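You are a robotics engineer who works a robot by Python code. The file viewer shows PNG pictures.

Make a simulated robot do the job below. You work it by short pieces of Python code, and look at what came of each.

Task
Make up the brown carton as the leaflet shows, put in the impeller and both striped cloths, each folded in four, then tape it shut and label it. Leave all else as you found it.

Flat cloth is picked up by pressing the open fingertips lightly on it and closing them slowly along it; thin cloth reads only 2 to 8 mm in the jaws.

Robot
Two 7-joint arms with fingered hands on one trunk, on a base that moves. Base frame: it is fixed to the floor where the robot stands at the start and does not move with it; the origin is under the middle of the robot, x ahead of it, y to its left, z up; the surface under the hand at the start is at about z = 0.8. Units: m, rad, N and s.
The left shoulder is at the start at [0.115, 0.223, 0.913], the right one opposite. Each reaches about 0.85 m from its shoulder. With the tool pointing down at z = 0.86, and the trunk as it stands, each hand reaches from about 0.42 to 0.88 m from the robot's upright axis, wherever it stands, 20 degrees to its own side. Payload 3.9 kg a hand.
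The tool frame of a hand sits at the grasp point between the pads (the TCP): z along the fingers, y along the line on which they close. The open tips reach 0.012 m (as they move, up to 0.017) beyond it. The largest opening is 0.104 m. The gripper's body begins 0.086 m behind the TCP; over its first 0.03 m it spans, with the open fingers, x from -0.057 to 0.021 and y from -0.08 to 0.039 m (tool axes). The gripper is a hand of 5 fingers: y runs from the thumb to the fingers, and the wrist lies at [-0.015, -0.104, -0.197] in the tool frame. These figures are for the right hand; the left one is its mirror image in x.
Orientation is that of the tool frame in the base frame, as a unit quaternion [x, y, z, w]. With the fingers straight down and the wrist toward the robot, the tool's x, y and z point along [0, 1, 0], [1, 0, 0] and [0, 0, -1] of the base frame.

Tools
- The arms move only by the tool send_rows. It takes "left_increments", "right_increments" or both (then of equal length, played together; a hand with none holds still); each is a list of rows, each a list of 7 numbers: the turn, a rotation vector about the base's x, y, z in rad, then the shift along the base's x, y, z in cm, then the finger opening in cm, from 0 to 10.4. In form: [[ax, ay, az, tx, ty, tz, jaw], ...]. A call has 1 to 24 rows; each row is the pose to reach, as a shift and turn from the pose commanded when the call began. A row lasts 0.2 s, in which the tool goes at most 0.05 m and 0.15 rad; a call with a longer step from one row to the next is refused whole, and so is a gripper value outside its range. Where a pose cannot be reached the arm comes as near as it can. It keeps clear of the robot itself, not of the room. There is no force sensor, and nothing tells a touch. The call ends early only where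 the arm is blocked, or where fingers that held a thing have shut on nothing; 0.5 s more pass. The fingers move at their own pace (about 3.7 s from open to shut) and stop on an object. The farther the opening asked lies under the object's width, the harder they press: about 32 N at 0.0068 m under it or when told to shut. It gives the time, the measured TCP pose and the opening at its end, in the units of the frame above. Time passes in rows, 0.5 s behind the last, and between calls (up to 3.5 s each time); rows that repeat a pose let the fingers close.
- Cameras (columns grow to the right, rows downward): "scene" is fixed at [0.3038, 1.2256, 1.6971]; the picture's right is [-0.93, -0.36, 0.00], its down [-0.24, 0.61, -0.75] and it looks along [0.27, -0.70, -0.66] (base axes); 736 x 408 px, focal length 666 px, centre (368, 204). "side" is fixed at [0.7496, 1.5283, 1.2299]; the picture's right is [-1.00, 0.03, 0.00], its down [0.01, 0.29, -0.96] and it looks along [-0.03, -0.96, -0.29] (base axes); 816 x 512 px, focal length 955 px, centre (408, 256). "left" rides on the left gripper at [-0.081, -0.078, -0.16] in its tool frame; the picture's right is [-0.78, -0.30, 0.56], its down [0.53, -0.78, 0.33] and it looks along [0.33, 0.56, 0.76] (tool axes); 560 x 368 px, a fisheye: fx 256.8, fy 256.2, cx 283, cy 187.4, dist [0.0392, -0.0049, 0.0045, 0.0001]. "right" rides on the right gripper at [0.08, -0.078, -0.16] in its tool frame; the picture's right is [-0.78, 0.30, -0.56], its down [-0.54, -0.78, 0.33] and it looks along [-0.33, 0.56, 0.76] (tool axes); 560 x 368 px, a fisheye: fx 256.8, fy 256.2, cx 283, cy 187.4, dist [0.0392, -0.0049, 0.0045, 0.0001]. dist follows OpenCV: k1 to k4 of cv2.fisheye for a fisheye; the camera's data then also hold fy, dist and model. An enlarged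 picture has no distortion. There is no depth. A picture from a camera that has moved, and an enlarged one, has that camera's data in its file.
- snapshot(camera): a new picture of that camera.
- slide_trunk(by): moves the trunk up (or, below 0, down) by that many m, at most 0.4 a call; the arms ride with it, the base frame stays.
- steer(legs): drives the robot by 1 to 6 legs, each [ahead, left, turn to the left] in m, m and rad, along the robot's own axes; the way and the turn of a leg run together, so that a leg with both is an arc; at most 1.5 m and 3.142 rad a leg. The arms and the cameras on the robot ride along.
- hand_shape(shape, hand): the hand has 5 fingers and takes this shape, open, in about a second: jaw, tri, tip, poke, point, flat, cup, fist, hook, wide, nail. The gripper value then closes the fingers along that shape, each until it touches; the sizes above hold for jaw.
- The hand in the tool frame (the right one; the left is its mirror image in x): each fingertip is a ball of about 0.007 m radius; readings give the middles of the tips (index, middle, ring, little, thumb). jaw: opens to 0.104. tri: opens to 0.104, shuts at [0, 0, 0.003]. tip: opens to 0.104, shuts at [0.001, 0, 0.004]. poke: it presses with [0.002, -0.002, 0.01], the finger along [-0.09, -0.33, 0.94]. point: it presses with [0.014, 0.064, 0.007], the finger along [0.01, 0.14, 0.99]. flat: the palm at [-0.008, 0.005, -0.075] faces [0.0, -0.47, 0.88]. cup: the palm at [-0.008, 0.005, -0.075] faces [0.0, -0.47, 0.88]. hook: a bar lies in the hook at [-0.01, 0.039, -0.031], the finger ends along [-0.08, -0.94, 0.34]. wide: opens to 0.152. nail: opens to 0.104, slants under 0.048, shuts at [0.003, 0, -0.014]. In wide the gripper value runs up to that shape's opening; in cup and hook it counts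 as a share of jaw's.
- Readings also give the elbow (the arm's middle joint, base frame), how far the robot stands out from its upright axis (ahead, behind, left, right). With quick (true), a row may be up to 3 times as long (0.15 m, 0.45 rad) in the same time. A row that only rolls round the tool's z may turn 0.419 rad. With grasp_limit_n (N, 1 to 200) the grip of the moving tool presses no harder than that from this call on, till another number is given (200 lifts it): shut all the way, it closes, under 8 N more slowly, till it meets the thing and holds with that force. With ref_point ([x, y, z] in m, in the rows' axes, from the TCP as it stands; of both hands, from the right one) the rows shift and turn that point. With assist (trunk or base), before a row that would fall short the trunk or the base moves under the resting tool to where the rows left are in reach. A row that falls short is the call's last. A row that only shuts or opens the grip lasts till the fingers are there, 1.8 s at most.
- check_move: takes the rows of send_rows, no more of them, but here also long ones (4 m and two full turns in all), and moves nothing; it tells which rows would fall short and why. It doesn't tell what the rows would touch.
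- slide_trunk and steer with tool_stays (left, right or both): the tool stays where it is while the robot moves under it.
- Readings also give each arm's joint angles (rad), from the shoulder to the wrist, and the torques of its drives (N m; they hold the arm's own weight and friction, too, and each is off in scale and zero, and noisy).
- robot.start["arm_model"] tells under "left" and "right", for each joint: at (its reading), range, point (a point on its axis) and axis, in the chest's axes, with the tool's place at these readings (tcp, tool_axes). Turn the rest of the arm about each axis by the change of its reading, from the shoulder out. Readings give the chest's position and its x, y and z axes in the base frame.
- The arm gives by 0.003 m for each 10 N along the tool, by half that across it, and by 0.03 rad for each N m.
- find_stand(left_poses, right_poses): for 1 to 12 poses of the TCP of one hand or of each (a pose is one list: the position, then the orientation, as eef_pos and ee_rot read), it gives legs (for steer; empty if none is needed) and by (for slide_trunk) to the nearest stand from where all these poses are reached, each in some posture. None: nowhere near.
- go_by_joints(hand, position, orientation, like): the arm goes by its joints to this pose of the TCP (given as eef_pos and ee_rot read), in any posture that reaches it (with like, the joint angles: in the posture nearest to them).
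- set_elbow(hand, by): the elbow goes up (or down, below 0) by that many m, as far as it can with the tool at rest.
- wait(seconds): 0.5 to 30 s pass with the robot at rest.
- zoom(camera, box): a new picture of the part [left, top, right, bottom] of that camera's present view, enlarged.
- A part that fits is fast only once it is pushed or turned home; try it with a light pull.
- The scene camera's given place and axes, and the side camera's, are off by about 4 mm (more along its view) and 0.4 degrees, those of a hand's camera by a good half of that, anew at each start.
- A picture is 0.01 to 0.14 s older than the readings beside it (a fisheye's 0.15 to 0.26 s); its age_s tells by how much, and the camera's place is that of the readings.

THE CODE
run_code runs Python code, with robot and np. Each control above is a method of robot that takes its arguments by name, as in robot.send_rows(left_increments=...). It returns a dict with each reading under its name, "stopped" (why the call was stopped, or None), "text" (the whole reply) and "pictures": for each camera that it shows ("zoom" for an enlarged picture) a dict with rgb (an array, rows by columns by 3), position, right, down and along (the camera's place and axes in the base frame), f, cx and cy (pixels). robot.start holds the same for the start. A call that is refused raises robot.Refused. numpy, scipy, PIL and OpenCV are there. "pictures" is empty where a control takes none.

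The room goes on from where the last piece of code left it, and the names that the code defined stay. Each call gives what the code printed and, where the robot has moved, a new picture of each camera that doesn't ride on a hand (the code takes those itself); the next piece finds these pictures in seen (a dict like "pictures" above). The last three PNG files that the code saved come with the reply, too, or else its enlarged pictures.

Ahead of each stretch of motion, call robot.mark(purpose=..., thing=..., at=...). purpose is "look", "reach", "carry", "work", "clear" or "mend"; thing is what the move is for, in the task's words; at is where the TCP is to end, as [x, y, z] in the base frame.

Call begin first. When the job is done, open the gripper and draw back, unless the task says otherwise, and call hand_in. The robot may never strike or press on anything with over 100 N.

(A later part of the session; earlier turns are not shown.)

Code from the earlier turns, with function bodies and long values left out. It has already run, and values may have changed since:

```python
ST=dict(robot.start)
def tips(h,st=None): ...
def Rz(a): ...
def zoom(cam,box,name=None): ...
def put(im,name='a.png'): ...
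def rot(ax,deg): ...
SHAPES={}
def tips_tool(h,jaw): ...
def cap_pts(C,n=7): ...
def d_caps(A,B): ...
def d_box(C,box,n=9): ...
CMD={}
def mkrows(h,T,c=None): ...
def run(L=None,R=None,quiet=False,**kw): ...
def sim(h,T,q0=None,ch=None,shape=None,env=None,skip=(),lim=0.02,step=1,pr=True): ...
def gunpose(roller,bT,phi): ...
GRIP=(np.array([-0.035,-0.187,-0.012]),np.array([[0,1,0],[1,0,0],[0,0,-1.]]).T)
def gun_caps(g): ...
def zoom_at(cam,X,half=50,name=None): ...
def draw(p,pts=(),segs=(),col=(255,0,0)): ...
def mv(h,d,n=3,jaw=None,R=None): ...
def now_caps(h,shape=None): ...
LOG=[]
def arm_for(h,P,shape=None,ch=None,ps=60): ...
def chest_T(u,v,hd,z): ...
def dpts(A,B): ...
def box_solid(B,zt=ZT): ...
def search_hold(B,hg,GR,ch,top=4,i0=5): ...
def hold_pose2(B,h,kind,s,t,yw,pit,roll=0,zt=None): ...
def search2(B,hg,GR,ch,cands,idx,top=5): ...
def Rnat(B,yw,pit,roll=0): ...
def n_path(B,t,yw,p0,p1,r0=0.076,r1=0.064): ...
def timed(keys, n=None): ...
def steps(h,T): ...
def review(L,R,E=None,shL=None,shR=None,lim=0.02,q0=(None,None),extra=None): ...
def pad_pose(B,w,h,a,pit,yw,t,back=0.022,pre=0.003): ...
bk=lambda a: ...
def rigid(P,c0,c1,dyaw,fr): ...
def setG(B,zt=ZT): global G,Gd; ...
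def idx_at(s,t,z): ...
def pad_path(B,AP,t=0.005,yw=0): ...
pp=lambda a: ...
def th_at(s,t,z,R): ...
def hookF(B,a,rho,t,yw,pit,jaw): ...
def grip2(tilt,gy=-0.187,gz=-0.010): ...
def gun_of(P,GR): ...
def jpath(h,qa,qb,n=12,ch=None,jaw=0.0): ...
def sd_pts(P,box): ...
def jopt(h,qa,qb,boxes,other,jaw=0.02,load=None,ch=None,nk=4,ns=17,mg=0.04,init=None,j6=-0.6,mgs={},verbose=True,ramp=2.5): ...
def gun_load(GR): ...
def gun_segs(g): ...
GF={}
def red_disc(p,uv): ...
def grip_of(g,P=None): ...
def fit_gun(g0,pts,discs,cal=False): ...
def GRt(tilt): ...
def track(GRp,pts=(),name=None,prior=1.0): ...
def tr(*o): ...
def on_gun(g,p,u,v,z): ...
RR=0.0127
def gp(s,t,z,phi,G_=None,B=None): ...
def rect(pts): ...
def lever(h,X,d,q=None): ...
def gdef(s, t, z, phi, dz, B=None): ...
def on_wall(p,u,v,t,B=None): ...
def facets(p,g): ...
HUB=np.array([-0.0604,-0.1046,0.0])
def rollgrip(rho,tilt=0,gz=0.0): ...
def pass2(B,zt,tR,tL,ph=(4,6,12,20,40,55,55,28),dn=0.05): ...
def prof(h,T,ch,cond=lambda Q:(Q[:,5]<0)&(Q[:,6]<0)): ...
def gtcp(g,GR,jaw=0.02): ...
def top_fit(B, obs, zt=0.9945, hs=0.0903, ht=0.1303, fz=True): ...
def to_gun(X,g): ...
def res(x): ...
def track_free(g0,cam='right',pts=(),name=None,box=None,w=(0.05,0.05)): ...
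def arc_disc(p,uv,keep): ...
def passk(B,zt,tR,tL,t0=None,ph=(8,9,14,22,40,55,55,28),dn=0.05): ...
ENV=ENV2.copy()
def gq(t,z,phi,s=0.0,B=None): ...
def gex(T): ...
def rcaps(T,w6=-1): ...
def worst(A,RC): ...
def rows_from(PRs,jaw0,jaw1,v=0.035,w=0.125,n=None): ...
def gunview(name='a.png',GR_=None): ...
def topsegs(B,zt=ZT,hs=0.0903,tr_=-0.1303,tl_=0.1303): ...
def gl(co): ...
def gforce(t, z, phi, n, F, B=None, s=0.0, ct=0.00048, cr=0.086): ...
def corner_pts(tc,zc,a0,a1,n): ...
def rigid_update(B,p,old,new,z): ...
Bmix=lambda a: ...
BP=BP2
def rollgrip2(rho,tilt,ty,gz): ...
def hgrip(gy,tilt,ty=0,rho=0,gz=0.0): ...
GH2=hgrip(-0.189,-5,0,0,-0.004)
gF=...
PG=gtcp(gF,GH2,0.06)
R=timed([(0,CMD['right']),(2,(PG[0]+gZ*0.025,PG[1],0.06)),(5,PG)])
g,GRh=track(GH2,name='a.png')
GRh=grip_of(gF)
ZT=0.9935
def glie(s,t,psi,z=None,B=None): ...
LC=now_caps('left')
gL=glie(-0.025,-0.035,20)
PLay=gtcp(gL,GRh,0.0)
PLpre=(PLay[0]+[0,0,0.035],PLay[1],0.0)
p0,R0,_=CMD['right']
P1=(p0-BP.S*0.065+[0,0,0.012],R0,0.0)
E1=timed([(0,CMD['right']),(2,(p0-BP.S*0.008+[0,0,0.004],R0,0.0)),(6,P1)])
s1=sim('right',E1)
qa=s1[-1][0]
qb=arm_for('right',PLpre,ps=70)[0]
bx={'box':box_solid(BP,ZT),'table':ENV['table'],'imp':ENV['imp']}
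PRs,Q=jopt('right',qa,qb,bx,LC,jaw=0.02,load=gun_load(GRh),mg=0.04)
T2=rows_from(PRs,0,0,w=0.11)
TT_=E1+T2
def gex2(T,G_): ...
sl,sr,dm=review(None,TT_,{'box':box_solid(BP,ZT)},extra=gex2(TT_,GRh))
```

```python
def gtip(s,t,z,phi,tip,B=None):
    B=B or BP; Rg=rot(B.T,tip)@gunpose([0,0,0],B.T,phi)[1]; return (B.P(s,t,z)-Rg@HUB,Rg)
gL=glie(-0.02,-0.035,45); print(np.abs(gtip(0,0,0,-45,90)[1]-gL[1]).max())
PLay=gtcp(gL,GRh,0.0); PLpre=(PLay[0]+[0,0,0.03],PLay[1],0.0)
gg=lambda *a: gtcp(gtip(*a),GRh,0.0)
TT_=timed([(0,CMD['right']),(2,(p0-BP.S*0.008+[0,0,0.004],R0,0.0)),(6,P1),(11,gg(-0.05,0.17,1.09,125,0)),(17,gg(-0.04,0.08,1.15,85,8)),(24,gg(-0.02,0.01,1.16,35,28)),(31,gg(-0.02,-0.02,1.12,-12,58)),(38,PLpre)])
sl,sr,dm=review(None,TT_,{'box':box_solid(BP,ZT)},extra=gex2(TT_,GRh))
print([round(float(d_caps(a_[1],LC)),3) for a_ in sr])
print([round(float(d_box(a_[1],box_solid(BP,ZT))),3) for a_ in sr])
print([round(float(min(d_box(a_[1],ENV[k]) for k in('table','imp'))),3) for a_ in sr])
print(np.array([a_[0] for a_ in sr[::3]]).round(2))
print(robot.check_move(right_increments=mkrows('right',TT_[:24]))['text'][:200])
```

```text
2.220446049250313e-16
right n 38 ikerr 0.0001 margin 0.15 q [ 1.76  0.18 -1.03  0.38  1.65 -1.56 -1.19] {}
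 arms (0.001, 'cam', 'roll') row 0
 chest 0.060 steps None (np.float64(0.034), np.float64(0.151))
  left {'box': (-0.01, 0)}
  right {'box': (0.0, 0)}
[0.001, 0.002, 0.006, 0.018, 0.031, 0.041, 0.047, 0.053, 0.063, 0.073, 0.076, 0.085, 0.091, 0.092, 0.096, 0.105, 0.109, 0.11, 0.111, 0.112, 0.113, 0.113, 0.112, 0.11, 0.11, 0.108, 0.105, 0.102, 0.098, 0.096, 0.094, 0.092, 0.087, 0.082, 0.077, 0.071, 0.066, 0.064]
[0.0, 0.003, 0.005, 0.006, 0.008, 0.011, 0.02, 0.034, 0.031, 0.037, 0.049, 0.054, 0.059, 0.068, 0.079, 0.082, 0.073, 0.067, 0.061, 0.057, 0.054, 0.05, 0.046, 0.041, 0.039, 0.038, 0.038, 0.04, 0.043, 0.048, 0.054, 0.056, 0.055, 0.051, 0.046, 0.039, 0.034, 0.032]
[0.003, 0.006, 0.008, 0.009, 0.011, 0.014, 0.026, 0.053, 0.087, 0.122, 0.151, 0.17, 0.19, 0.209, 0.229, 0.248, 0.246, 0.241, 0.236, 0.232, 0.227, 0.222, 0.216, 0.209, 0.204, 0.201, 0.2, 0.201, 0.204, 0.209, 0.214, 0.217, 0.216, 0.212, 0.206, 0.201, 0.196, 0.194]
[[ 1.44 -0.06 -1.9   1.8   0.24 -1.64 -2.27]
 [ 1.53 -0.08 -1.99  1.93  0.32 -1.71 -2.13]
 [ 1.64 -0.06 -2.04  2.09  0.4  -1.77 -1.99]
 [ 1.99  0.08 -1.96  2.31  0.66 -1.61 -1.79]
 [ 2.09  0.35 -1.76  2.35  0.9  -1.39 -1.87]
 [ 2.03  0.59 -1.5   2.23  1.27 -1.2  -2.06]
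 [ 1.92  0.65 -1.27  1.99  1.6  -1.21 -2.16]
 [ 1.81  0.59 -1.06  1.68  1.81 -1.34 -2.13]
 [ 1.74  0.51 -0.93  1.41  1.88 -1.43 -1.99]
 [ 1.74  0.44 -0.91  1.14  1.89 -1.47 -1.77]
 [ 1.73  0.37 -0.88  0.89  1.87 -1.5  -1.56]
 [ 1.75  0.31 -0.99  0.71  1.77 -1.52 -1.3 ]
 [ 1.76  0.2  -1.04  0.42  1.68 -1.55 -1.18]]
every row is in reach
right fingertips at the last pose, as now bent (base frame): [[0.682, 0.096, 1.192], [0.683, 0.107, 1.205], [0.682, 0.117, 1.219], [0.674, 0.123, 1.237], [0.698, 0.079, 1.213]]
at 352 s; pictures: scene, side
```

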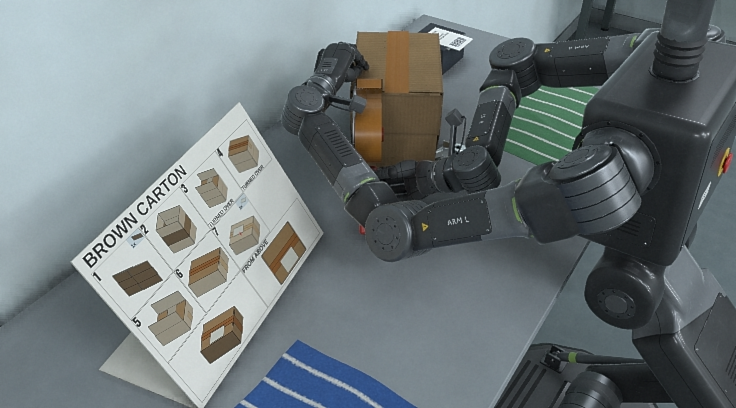

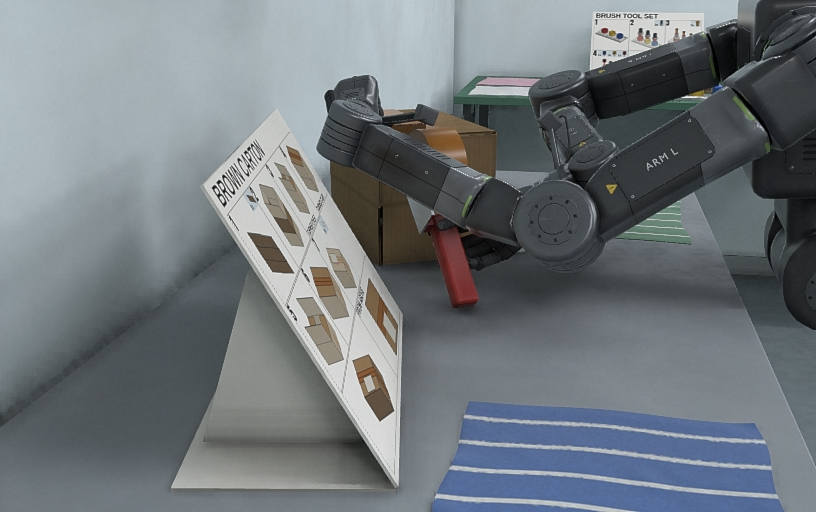

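```python
gL=glie(-0.025,-0.025,35); PLay=gtcp(gL,GRh,0.0); PLpre=(PLay[0]+[0,0,0.085],PLay[1],0.0)
TT_=timed([(0,CMD['right']),(2,(p0-BP.S*0.008+[0,0,0.005],R0,0.0)),(6,P1),(11,gg(-0.045,0.17,1.10,125,0)),(17,gg(-0.035,0.08,1.16,85,8)),(25,gg(-0.02,0.01,1.18,33,28)),(33,gg(-0.02,-0.015,1.16,-16,58)),(41,PLpre)])
sl,sr,dm=review(None,TT_,{'box':box_solid(BP,ZT)},extra=gex2(TT_,GRh)); print(min(d_box(a_[1],box_solid(BP,ZT)) for a_ in sr[8:]))
robot.mark(purpose='mend',thing='tape gun',at=PLay[0].tolist())
r=run(R=TT_[:21])
g,G_=track(GRh,name='a.png'); print(BP.inv(g[0]))
```

```text
right n 41 ikerr 0.0001 margin 0.17 q [ 1.82  0.29 -1.1   0.59  1.68 -1.53 -0.89] {}
 arms (0.001, 'cam', 'roll') row 1
 chest 0.063 steps None (np.float64(0.036), np.float64(0.145))
  left {'box': (-0.01, 0)}
  right {'box': (0.001, 0)}
0.03312055280486287
left p [0.7572 0.085  1.0003] err mm [0.2 2.5 8.7] deg [-0.7 -0.6  0.2] w 0.0 q [0.991, 0.19, -0.435, 1.112, 1.906, -1.052, -1.009]
right p [0.651  0.1231 1.1983] err mm [ 0.5 -0.7  0.1] deg [-0.2  0.2 -0.2] w 0.012 q [1.62, 0.436, -0.747, 1.792, 1.52, -1.616, -2.129]
disc res 0.10 grip pos [-0.0353 -0.1872 -0.0015] rot xyz [-5.3 -5.5 20.2]
[-0.0663  0.0262  1.0393]
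at 357 s; pictures: scene, side, a.png
```

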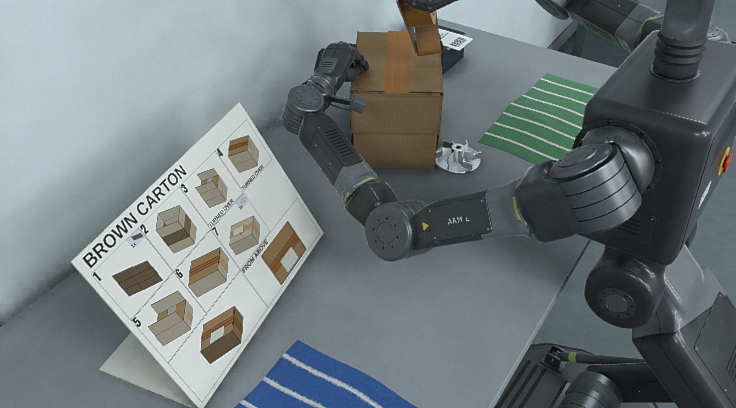

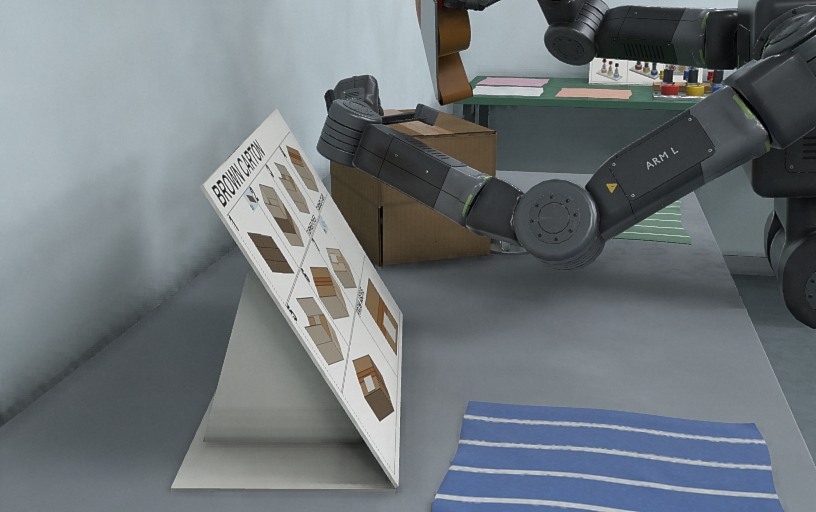

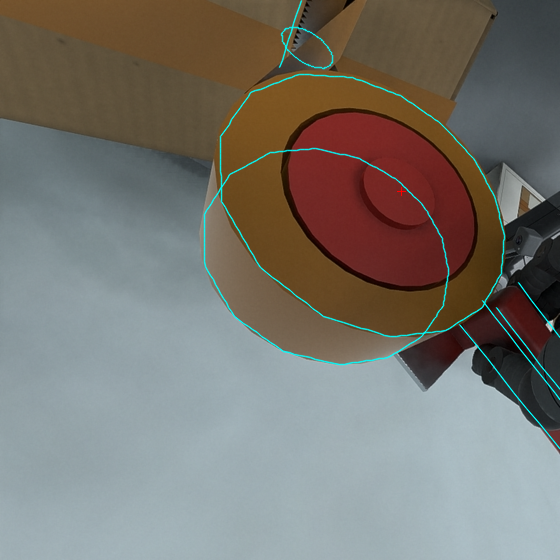

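```python
T3=[(P[0]+[0,0,0.02*min(1,(i+1)/5)],P[1],0.0) for i,P in enumerate(TT_[21:35])]
print([round(P[0][2],3) for P in T3]); sl,sr,dm=review(None,T3,None,extra=gex2(T3,GRh))
r=run(R=T3)
g,G_=track(G_,name='a.png'); print(BP.inv(g[0]),(g[1].T@Rz(BP.yaw)).round(2))
```

```text
[np.float64(1.214), np.float64(1.227), np.float64(1.237), np.float64(1.243), np.float64(1.247), np.float64(1.245), np.float64(1.243), np.float64(1.24), np.float64(1.237), np.float64(1.233), np.float64(1.228), np.float64(1.224), np.float64(1.216), np.float64(1.203)]
right n 14 ikerr 0.0001 margin 0.46 q [ 1.87  0.3  -0.92  0.7   1.79 -1.54 -1.3 ] {}
 arms (0.126, 'idx1', 'roll') row 0
 chest 0.266 steps None (np.float64(0.02), np.float64(0.141))
left p [0.7572 0.085  1.0003] err mm [0.2 2.5 8.7] deg [-0.7 -0.6  0.2] w 0.0 q [0.991, 0.19, -0.435, 1.115, 1.906, -1.051, -1.007]
right p [ 0.7653 -0.0005  1.2033] err mm [ 1.4 -1.5  0.1] deg [-0.2 -0.2  0.2] w 0.0108 q [1.819, 0.26, -0.705, 0.716, 1.592, -1.621, -1.29]
disc res 1.91 grip pos [-0.0354 -0.1807 -0.0082] rot xyz [10.7  2.2 -4.3]
[-0.0698  0.0629  1.1045] [[ 0.36  0.93  0.12]
 [-0.71  0.35 -0.61]
 [-0.6   0.13  0.79]]
at 360 s; pictures: scene, side, a.png
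```

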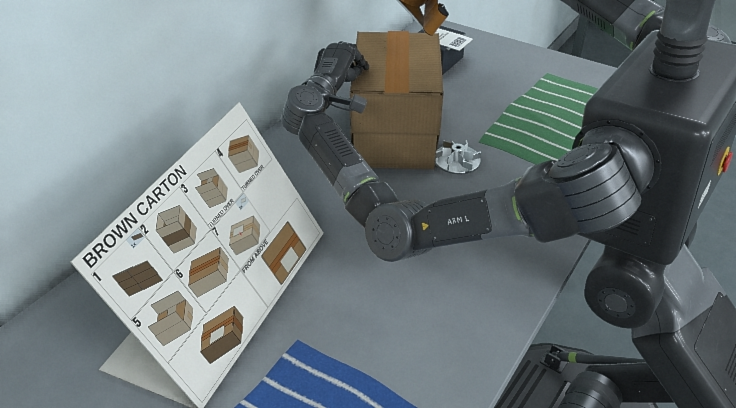

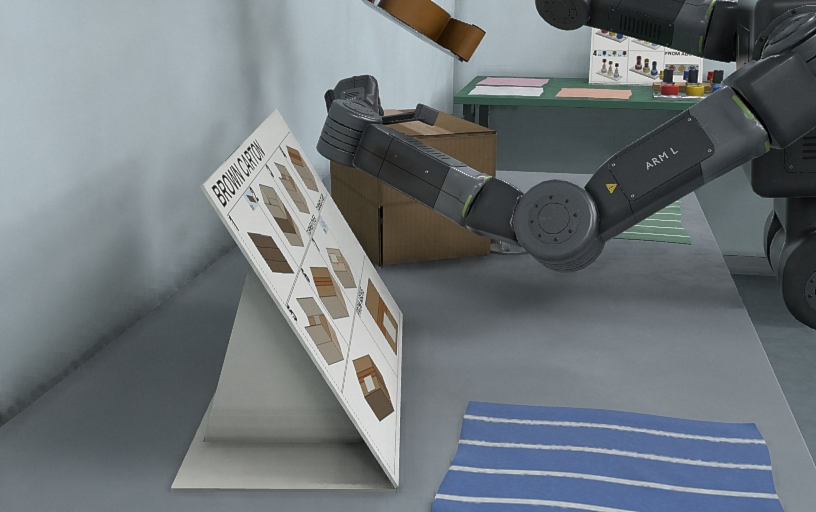

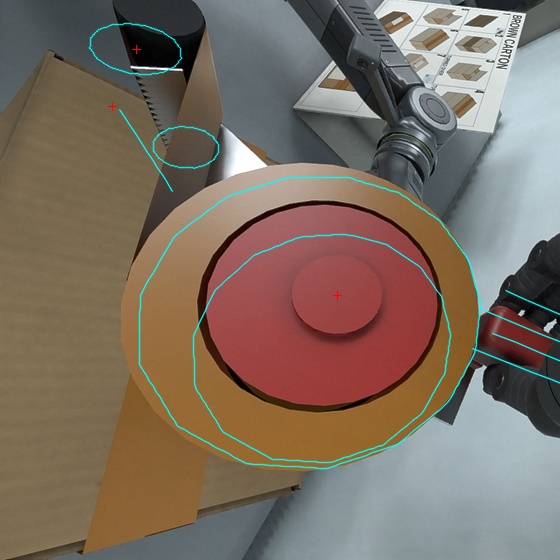

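```python
z=zoom('right',[50,30,310,290],'a.png'); zs=zoom('side',[350,0,510,100],'b.png')
```

```text
at 360 s; pictures: a.png, b.png
```

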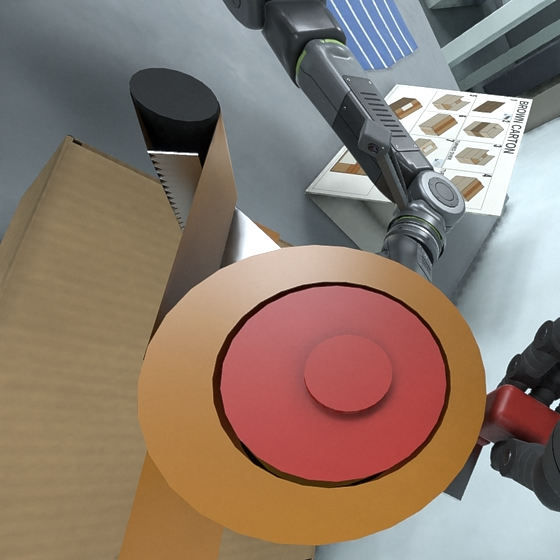

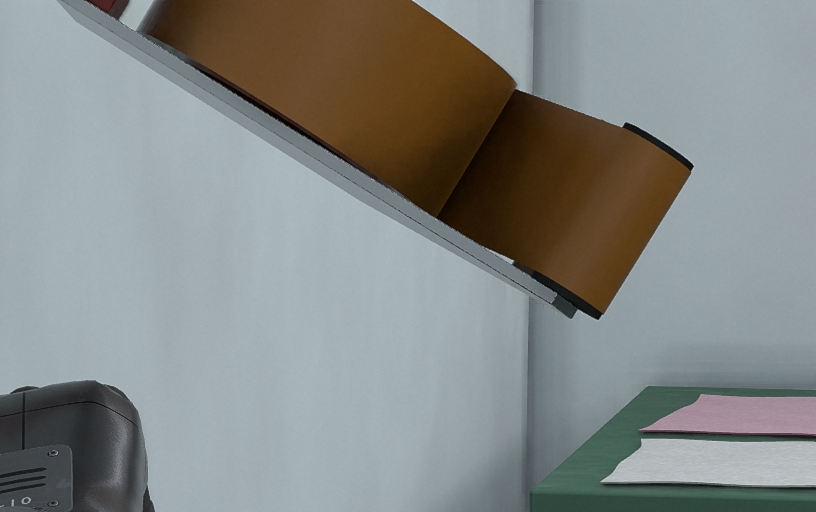

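```python
c=np.array([(221,382),(228,342),(252,312),(292,292),(335,286),(385,298),(425,328),(444,368),(444,405),(425,445),(385,472),(335,482),(285,474),(243,442),(226,412)],float)
g=fit_gun(g,[(z,'roller',174,95),(z,'tipT',148,151),(z,'root',198,154),(z,'tipB',184,230),(z,'hub',348,373),(zs,'roller',660,144),(zs,'rollerB',566,297)],[(z,c)])
G_=grip_of(g); print(BP.inv(g[0]),(g[1].T@Rz(BP.yaw)).round(2))
put(draw(z,segs=gun_segs(g)),'a.png')
Gp=(G_[0],rot([1,0,0],3)@G_[1])
for psi in (35,45,55):
    gL=glie(-0.02,-0.025,psi); P=gtcp(gL,Gp,0.0); a=arm_for('right',(P[0]+[0,0,0.03],P[1],0.02),ps=70); print(psi,a and (a[1],a[0].round(2),d_box(a[2],box_solid(BP,ZT))))
```

```text
gun res 3.6 0.93
grip pos [-0.0293 -0.1826 -0.0002] rot xyz [4.  3.6 0.9]
[-0.0722  0.074   1.1189] [[ 0.41  0.89  0.2 ]
 [-0.74  0.45 -0.49]
 [-0.53  0.06  0.85]]
35 None
45 None
55 None
at 360 s; pictures: a.png
```

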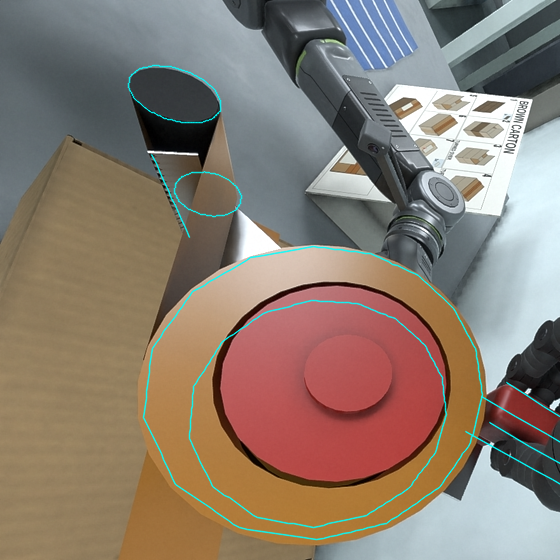

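```python
Gp=(np.array([-0.034,-0.185,-0.001]),rot([0,1,0],2)@rot([1,0,0],2)@GRIP[1])
for psi in (15,20,25,30):
    gL=glie(-0.025,-0.025,psi); P=gtcp(gL,Gp,0.0); a=arm_for('right',(P[0]+[0,0,0.03],P[1],0.02),ps=70); print(psi,a and (a[1].round(2),a[0].round(2),round(d_box(a[2],box_solid(BP,ZT)),3)),round(d_caps(gun_caps(gL),LC),3))
gL=glie(-0.025,-0.025,20); PLay=gtcp(gL,Gp,0.0); PLpre=(PLay[0]+[0,0,0.04],PLay[1],0.0)
T4=timed([(0,CMD['right']),(9,PLpre)])
Gd_=(G_[0],rot([1,0,0],5)@G_[1])
sl,sr,dm=review(None,T4,None,extra=gex2(T4,Gd_)); print([round(float(d_box(a_[1],box_solid(BP,ZT))),3) for a_ in sr])
print(robot.check_move(right_increments=mkrows('right',T4+[PLay]))['text'][:200])
```

```text
15 (np.float64(0.64), array([ 1.74,  0.47, -1.24,  0.89,  1.68, -1.36, -0.42]), np.float64(0.047)) 0.053
20 (np.float64(0.62), array([ 1.75,  0.42, -1.25,  0.81,  1.73, -1.39, -0.54]), np.float64(0.047)) 0.053
25 (np.float64(0.58), array([ 1.76,  0.37, -1.25,  0.71,  1.77, -1.43, -0.67]), np.float64(0.047)) 0.052
30 (np.float64(0.54), array([ 1.78,  0.31, -1.25,  0.59,  1.81, -1.47, -0.79]), np.float64(0.047)) 0.052
right n 9 ikerr 0.0001 margin 0.43 q [ 1.73  0.4  -1.14  0.78  1.64 -1.44 -0.54] {}
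 arms (0.062, 'idx2', 'roller') row 8
 chest 0.356 steps None (np.float64(0.026), np.float64(0.149))
[0.086, 0.08, 0.072, 0.062, 0.051, 0.04, 0.03, 0.023, 0.02]
every row is in reach
right fingertips at the last pose, as now bent (base frame): [[0.765, -0.05, 1.019], [0.777, -0.063, 1.019], [0.787, -0.076, 1.023], [0.796, -0.089, 1.033], [0.748, -0.076, 1.02]
at 360 s; pictures: scene, side
```

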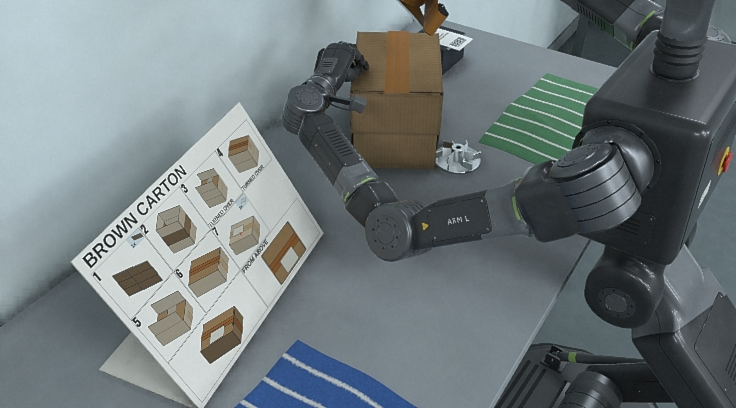

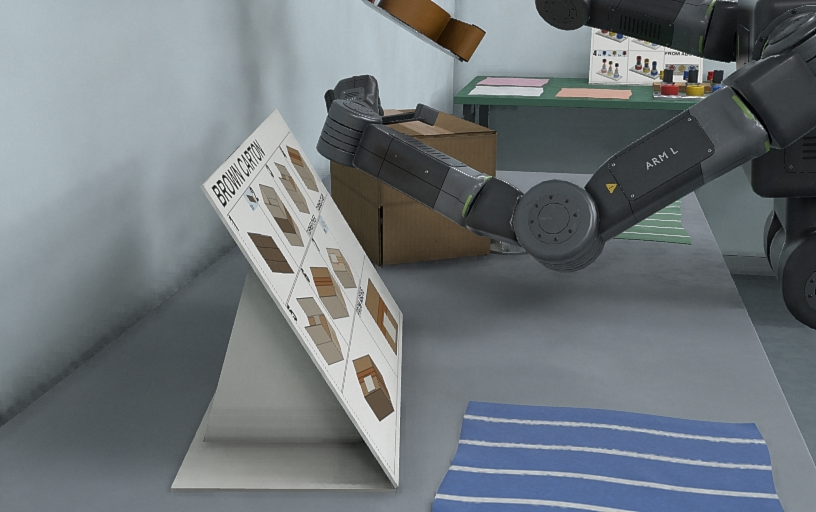

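```python
T4=timed([(0,CMD['right']),(10,PLpre),(15,(PLay[0]+[0,0,0.001],PLay[1],0.0))])
r=run(R=T4)
z=zoom('right',[50,30,310,290]); put(np.hstack([z['rgb'],draw(z,segs=gun_segs(gL))]),'a.png'); zs=zoom('side',[340,50,520,163]); put(draw(zs,segs=gun_segs(gL)),'b.png')
print(LOG[-1]['right_joint torques'])
```

```text
left p [0.7571 0.0848 1.0004] err mm [0.1 2.3 8.8] deg [-0.7 -0.6  0.2] w 0.0 q [0.991, 0.19, -0.435, 1.115, 1.906, -1.051, -1.007]
right p [ 0.761  -0.0627  1.0242] err mm [ 0.2 -0.7  0.7] deg [0.3 0.1 0.4] w 0.01 q [1.562, 0.38, -0.859, 0.86, 1.396, -1.506, -0.543]
[19.99, 0.35, 4.66, 3.76, 0.52, 0.61, 0.12]
at 364 s; pictures: scene, side, a.png, b.png
```

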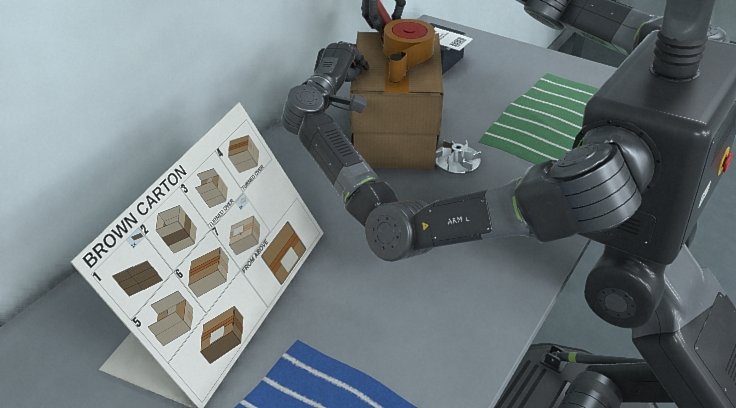

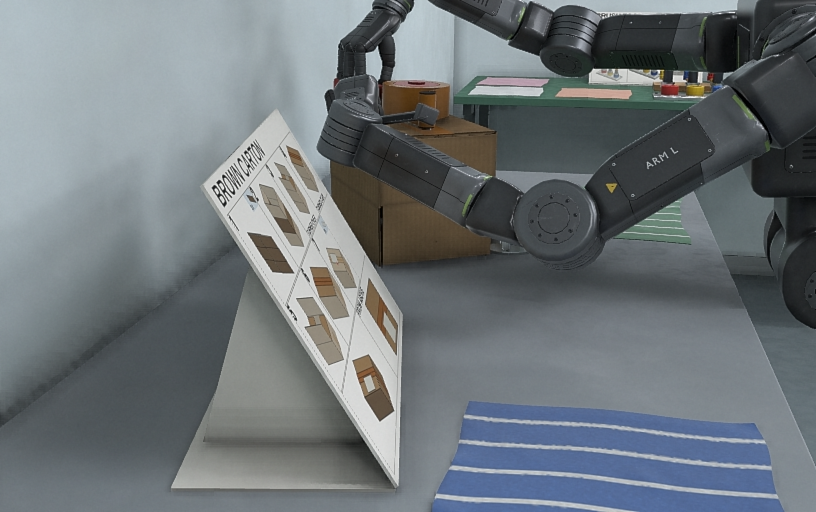

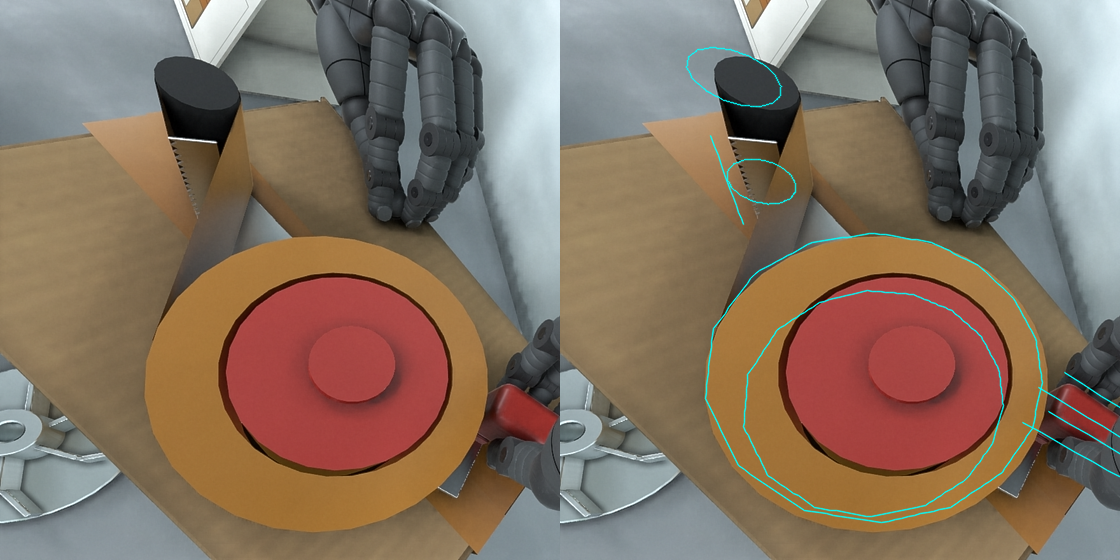

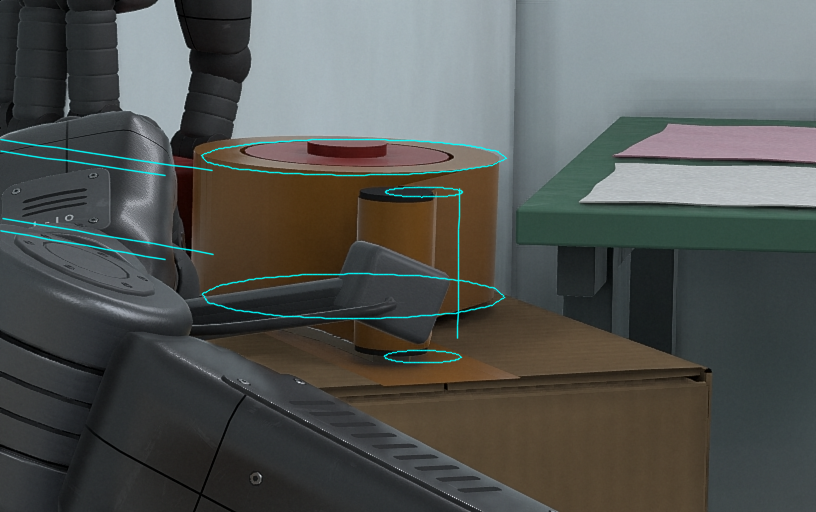

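```python
c=red_disc(z,(280,380))
gL2=fit_gun(gL,[(z,'roller',198,83),(z,'tipT',168,137),(z,'root',216,140),(z,'tipB',198,217),(z,'hub',352,363),(zs,'roller',397,192)],[(z,c)])
print(BP.inv(gL2[0]),(gL2[1].T@Rz(BP.yaw)).round(3),BP.inv(gL2[0]+gL2[1]@HUB))
hb=BP.inv(gL2[0]+gL2[1]@HUB); psi=np.degrees(np.arctan2(*(gL2[1][:,0]@Rz(BP.yaw))[[1,0]])); gL=glie(hb[0],hb[1],psi); print(psi)
GN2=rollgrip2(-12,9,1,0.007); print((GN2[0]+tips_tool('right',0.104)@GN2[1].T-HUB).round(4))
PG=gtcp(gL,GN2); p0,R0,_=CMD['right']
R=[(p0,R0,0.05)]+timed([(0,(p0,R0,0.05)),(4,(p0+[0,0,0.045],R0,0.08)),(11,(PG[0]+[0,0,0.04],PG[1],0.15))])
sl,sr,dm=review(None,R+[(PG[0],PG[1],0.15)],{'box':box_solid(BP,ZT)}); print([round(float(d_caps(a_[1],gun_caps(gL))),3) for a_ in sr])
W_=PG[0]+SHAPES['wide']@PG[1].T; print(dpts(np.c_[W_,np.full(5,0.008)],cap_pts(LC,9)))
assert dm>0.025
r=run(R=R)
z=zoom_at('right',gL[0]+gL[1]@np.array([-0.04,-0.07,0.025]),105); put(np.hstack([z['rgb'],draw(z,pts=[gL[0]+gL[1]@GF[k] for k in('roller','tipT','hub')],segs=gun_segs(gL))]),'a.png')
```

```text
gun res 3.4 0.36
[0.0031 0.0908 1.0244] [[ 0.956  0.289  0.041]
 [-0.289  0.957 -0.004]
 [-0.041 -0.009  0.999]] [-0.0245 -0.0268  1.0223]
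16.809807688306577
[[ 0.0595  0.001   0.0051]
 [ 0.0569 -0.0155  0.0014]
 [ 0.0543 -0.0327  0.0027]
 [ 0.048  -0.0496  0.0191]
 [-0.0562  0.0193  0.0071]]
right n 13 ikerr 0.0000 margin 0.54 q [ 1.64  0.69 -1.23  1.46  1.6  -1.27  0.13] {}
 arms (0.042, 'idx2', 'idx2') row 12
 chest 0.339 steps None (np.float64(0.04), np.float64(0.063))
  left {'box': (-0.009, 0)}
  right {'box': (0.017, 0)}
[0.006, 0.01, 0.019, 0.028, 0.034, 0.033, 0.026, 0.02, 0.02, 0.023, 0.031, 0.033, 0.014]
0.0490528693811625
left p [0.7569 0.0845 1.0006] err mm [-0.1  2.   9. ] deg [-0.7 -0.5  0.2] w 0.0 q [0.993, 0.19, -0.435, 1.114, 1.906, -1.051, -1.005]
right p [ 0.6884 -0.0111  1.0721] err mm [ 0.1 -0.1  0.5] deg [ 0.1 -0.2  0.7] w 0.1496 q [1.506, 0.557, -0.829, 1.408, 1.408, -1.552, 0.112]
at 369 s; pictures: scene, side, a.png
```

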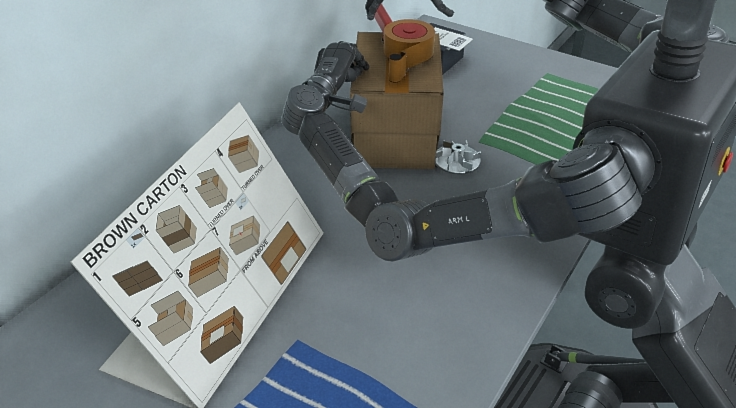

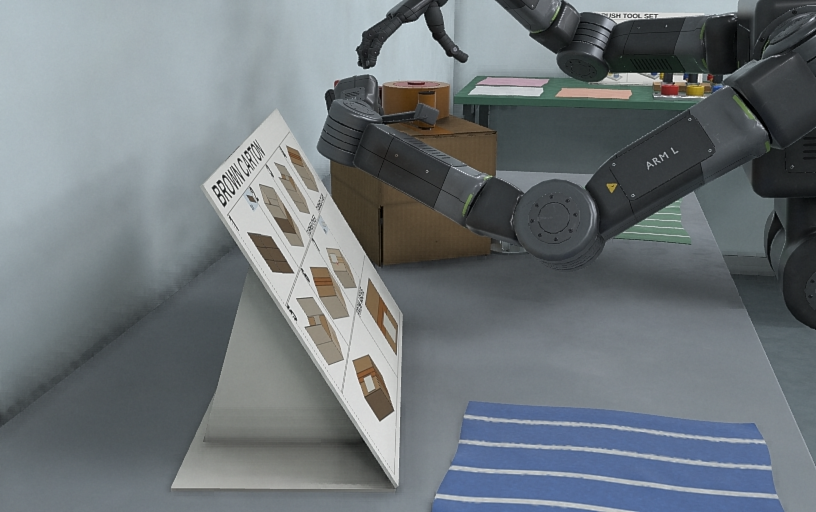

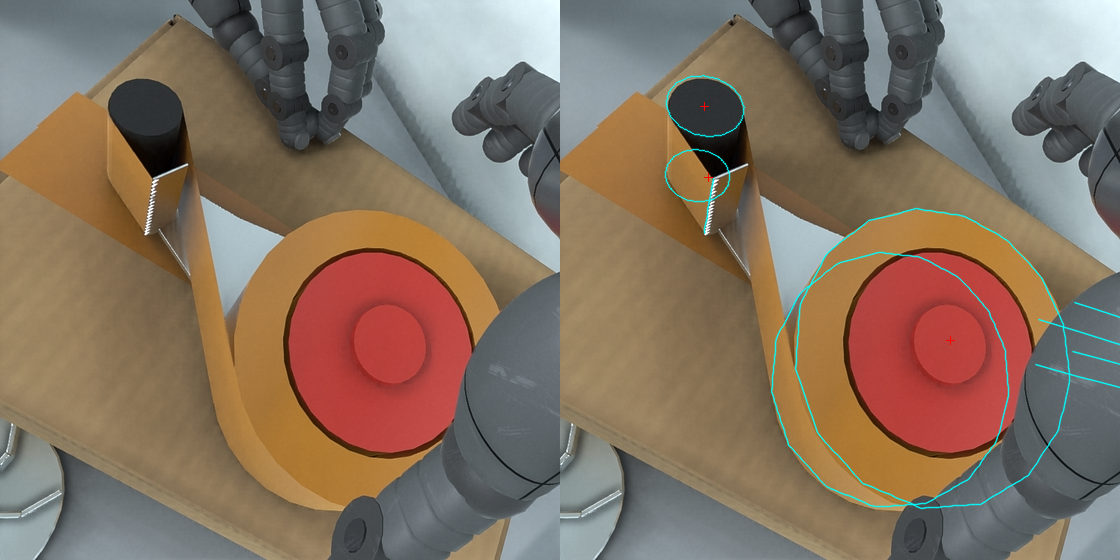

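```python
PG=(PG[0]-[0,0,0.003]-PG[1][:,1]*0.001,PG[1],0.14); JG=0.090
R=timed([(0,CMD['right']),(5,PG)])+[(PG[0],PG[1],JG)]*2
r=run(R=R)
tt=((tips('right')-gL[0])@gL[1]-HUB); print(tt.round(4),np.hypot(tt[:,0],tt[:,1]))
G_=grip_of(gL); z,g_=gunview(GR_=G_); print(LOG[-1]['right_joint torques'])
zs=zoom('side',[340,30,520,143],'b.png')
```

```text
left p [0.7566 0.0844 1.001 ] err mm [-0.4  1.9  9.4] deg [-0.7 -0.6  0.2] w 0.0 q [0.993, 0.187, -0.435, 1.105, 1.908, -1.054, -1.012]
right p [ 0.6869 -0.0123  1.032 ] err mm [-0.4 -0.9  3.4] deg [0.2 0.1 0.1] w 0.1016 q [1.426, 0.593, -0.859, 1.461, 1.389, -1.478, 0.115]
[[ 0.0621 -0.0003  0.0086]
 [ 0.0575 -0.0165  0.0033]
 [ 0.0503 -0.0322  0.0035]
 [ 0.0453 -0.0493  0.019 ]
 [-0.0555  0.0202  0.0074]] [0.0621 0.0598 0.0598 0.067  0.0591]
grip pos [-0.0608 -0.0981  0.0085] rot xyz [  9.2   1.  -11.9]
[14.41, 0.53, 3.93, 0.64, -0.23, 0.57, 0.01]
at 372 s; pictures: scene, side, a.png, b.png
```

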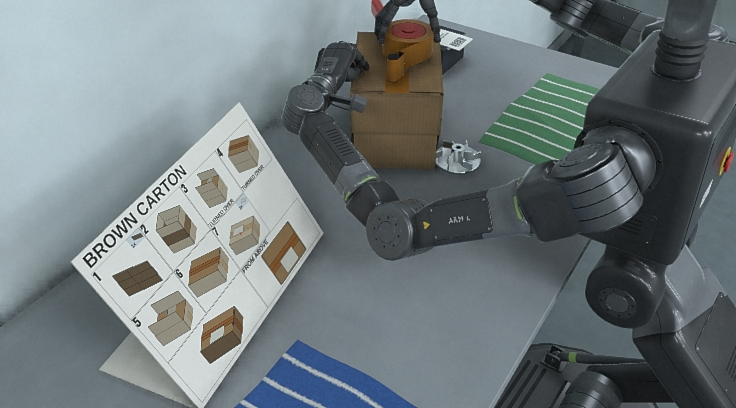

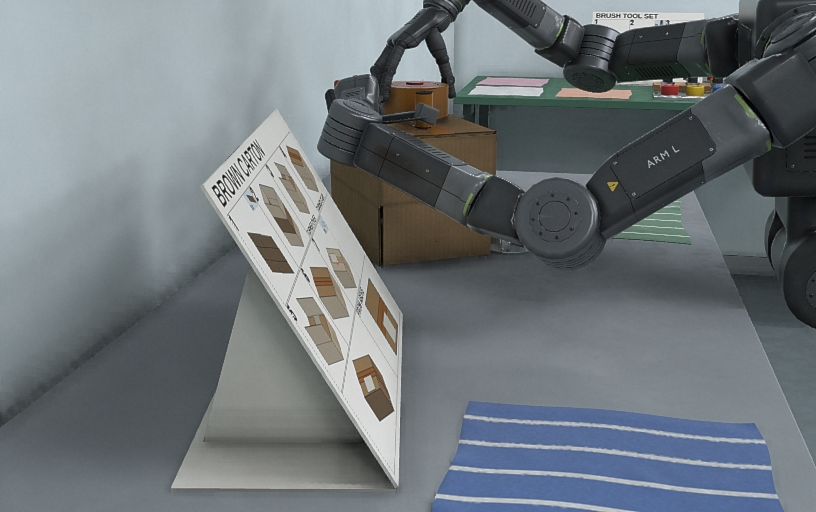

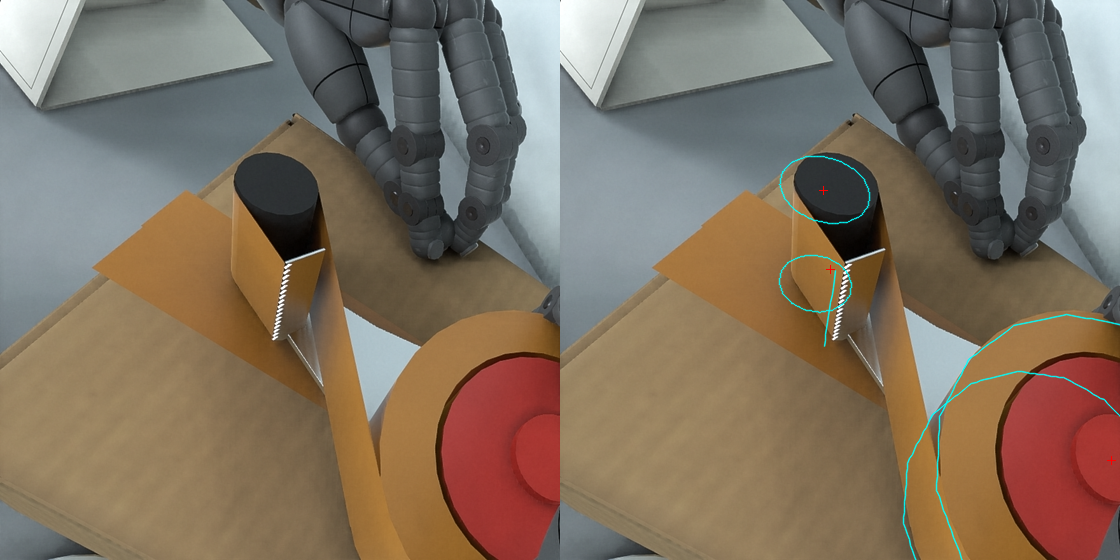

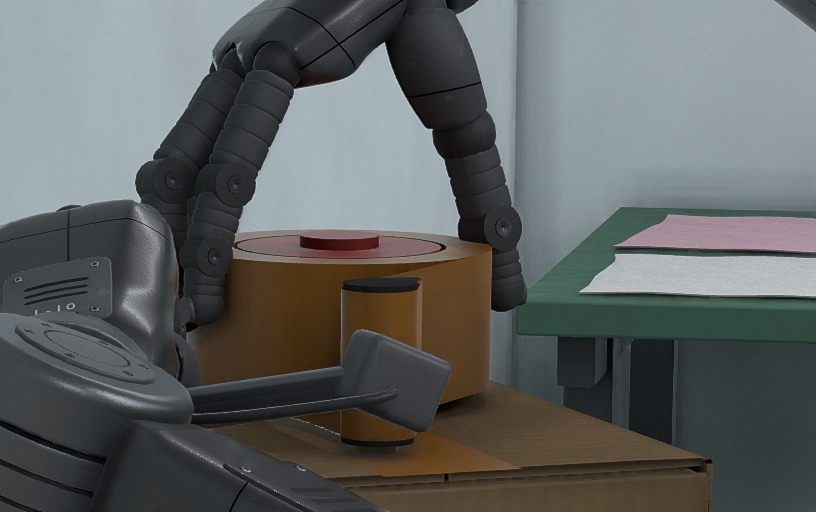

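```python
robot.mark(purpose='mend',thing='tape gun',at=(PG[0]+[0,0,0.035]).tolist())
r=run(R=mv('right',[0,0,0.035],n=4))
z,g_=gunview(GR_=G_); zs=zoom('side',[340,10,520,123],'b.png'); print(ST['right_fingertips'])
```

```text
left p [0.757  0.0844 1.0011] err mm [0.  1.9 9.5] deg [-0.7 -0.5  0.2] w 0.0 q [0.991, 0.188, -0.435, 1.112, 1.908, -1.052, -1.007]
right p [ 0.6875 -0.0113  1.0642] err mm [0.2 0.1 0.6] deg [0.4 0.1 0.2] w 0.1016 q [1.492, 0.571, -0.843, 1.426, 1.408, -1.534, 0.124]
[[0.0054, 0.0625, -0.0008], [-0.0114, 0.0621, 0.0018], [-0.0277, 0.0577, -0.0004], [-0.0428, 0.056, -0.0186], [-0.0001, -0.057, 0.002]]
at 373 s; pictures: scene, side, a.png, b.png
```

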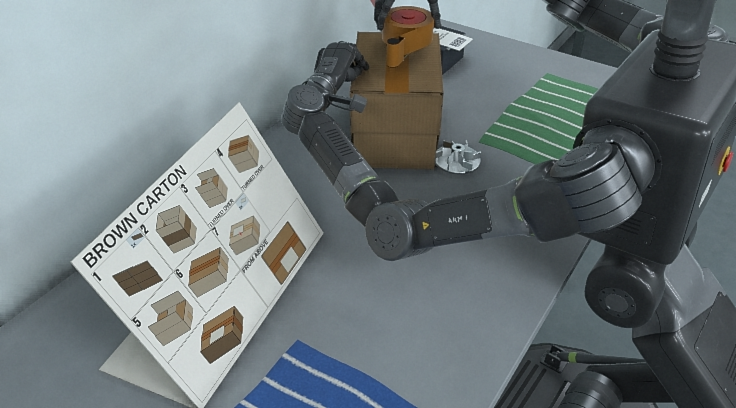

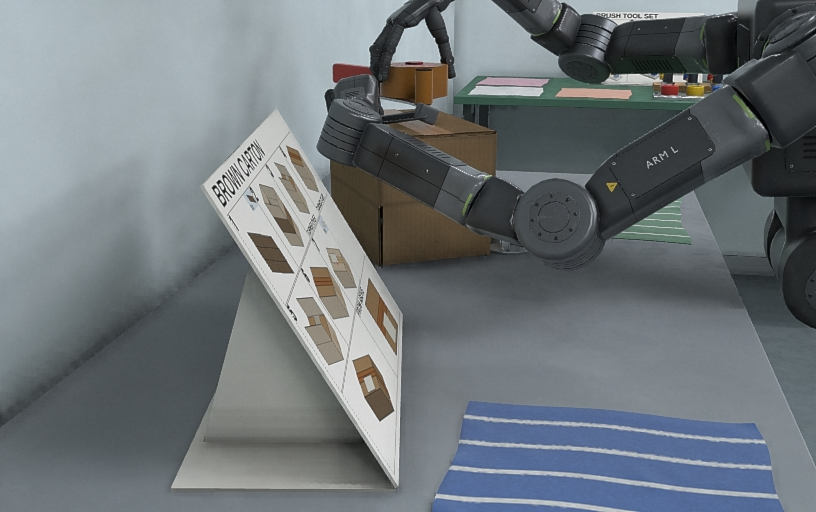

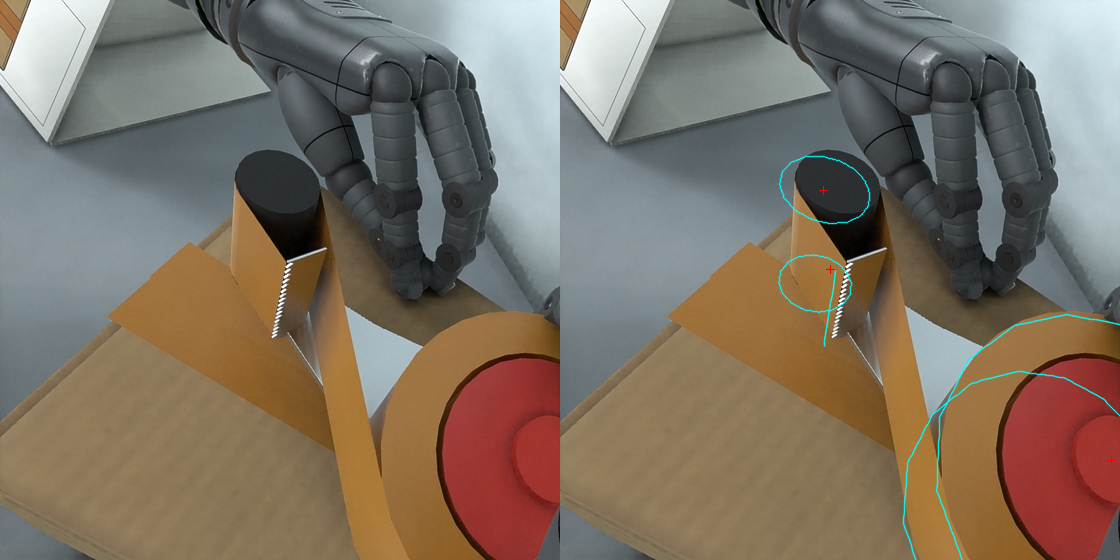

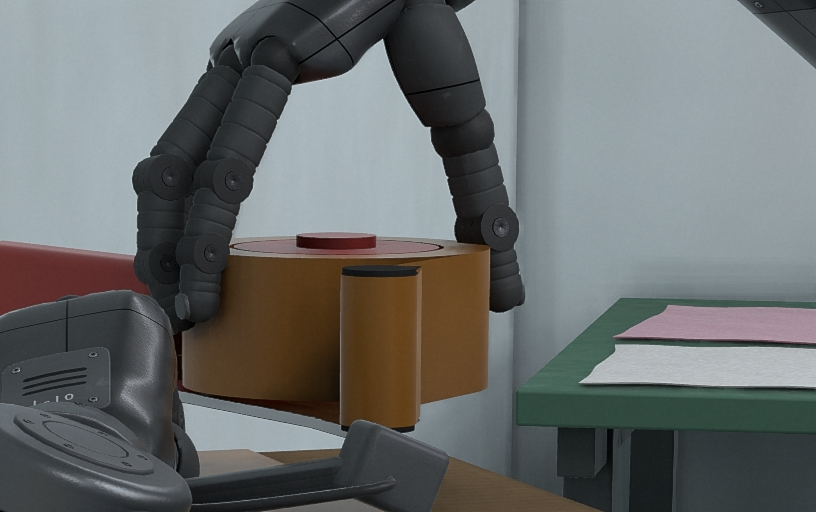

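```python
c=np.array([(443,450),(448,412),(470,380),(500,364),(530,360),(555,361),(449,492),(462,525),(478,548)],float)
g=fit_gun(g_,[(z,'roller',277,181),(z,'tipT',287,261),(z,'root',326,249),(z,'tipB',273,337),(z,'hub',556,460),(zs,'roller',380,270)],[(z,c)])
GR=grip_of(g); tt=((tips('right')-g[0])@g[1]-HUB); print(tt.round(4))
gg=lambda *a: gtcp(gtip(*a),GR,JG)
P5=gq(0.10,ZT+RR+0.02,48)
hb=BP.inv(gun_of(P5,GR)[0]+gun_of(P5,GR)[1]@HUB); print(hb)
T5=timed([(0,CMD['right']),(8,gg(-0.025,-0.02,1.125,-45,62)),(16,gg(-0.02,0.02,1.165,-3,28)),(23,gg(-0.008,0.09,1.165,32,6)),(28,P5)])
sl,sr,dm=review(None,T5,None,extra=gex(T5)); print([round(float(d_box(a_[1],box_solid(BP,ZT))),3) for a_ in sr]); print([round(float(d_caps(a_[1],LC)),3) for a_ in sr])
print(np.array([a_[0] for a_ in sr[::3]]).round(2))
print(robot.check_move(right_increments=mkrows('right',T5[1::2]))['text'][:100])
```

```text
gun res 1.4 0.45
grip pos [-0.0611 -0.0972  0.0061] rot xyz [10.2  1.7 -9.2]
[[ 0.0618  0.0025  0.006 ]
 [ 0.0587 -0.0132  0.0005]
 [ 0.0517 -0.0288 -0.0001]
 [ 0.0476 -0.0464  0.0152]
 [-0.057   0.0168  0.0058]]
[0.     0.1373 1.1411]
right n 28 ikerr 0.0000 margin 0.45 q [ 1.55  0.66 -1.05  2.06  1.31 -1.   -1.66] {}
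 arms (0.053, 'th1', 'roller') row 27
 chest 0.188 steps None (np.float64(0.014), np.float64(0.123))
[0.037, 0.042, 0.05, 0.058, 0.068, 0.077, 0.085, 0.09, 0.089, 0.087, 0.084, 0.081, 0.077, 0.072, 0.068, 0.062, 0.055, 0.049, 0.045, 0.041, 0.039, 0.038, 0.037, 0.035, 0.031, 0.026, 0.022, 0.02]
[0.055, 0.061, 0.068, 0.077, 0.081, 0.087, 0.093, 0.098, 0.102, 0.106, 0.109, 0.112, 0.113, 0.113, 0.113, 0.111, 0.108, 0.102, 0.094, 0.086, 0.078, 0.072, 0.066, 0.062, 0.058, 0.056, 0.055, 0.054]
[[ 1.57  0.62 -0.99  1.42  1.5  -1.44  0.12]
 [ 1.63  0.7  -1.06  1.46  1.66 -1.3  -0.1 ]
 [ 1.56  0.72 -0.91  1.46  1.79 -1.26 -0.46]
 [ 1.49  0.7  -0.77  1.49  1.82 -1.28 -0.76]
 [ 1.44  0.68 -0.68  1.54  1.83 -1.28 -1.08]
 [ 1.38  0.65 -0.61  1.59  1.84 -1.29 -1.4 ]
 [ 1.38  0.66 -0.66  1.74  1.74 -1.23 -1.58]
 [ 1.41  0.67 -0.75  1.87  1.62 -1.14 -1.71]
 [ 1.48  0.67 -0.9   1.98  1.46 -1.07 -1.72]
 [ 1.55  0.66 -1.05  2.06  1.31 -1.   -1.66]]
every row is in reach
right fingertips at the last pose, as now bent (base frame): [[0.644, 0.181, 1
at 373 s; pictures: scene, side
```

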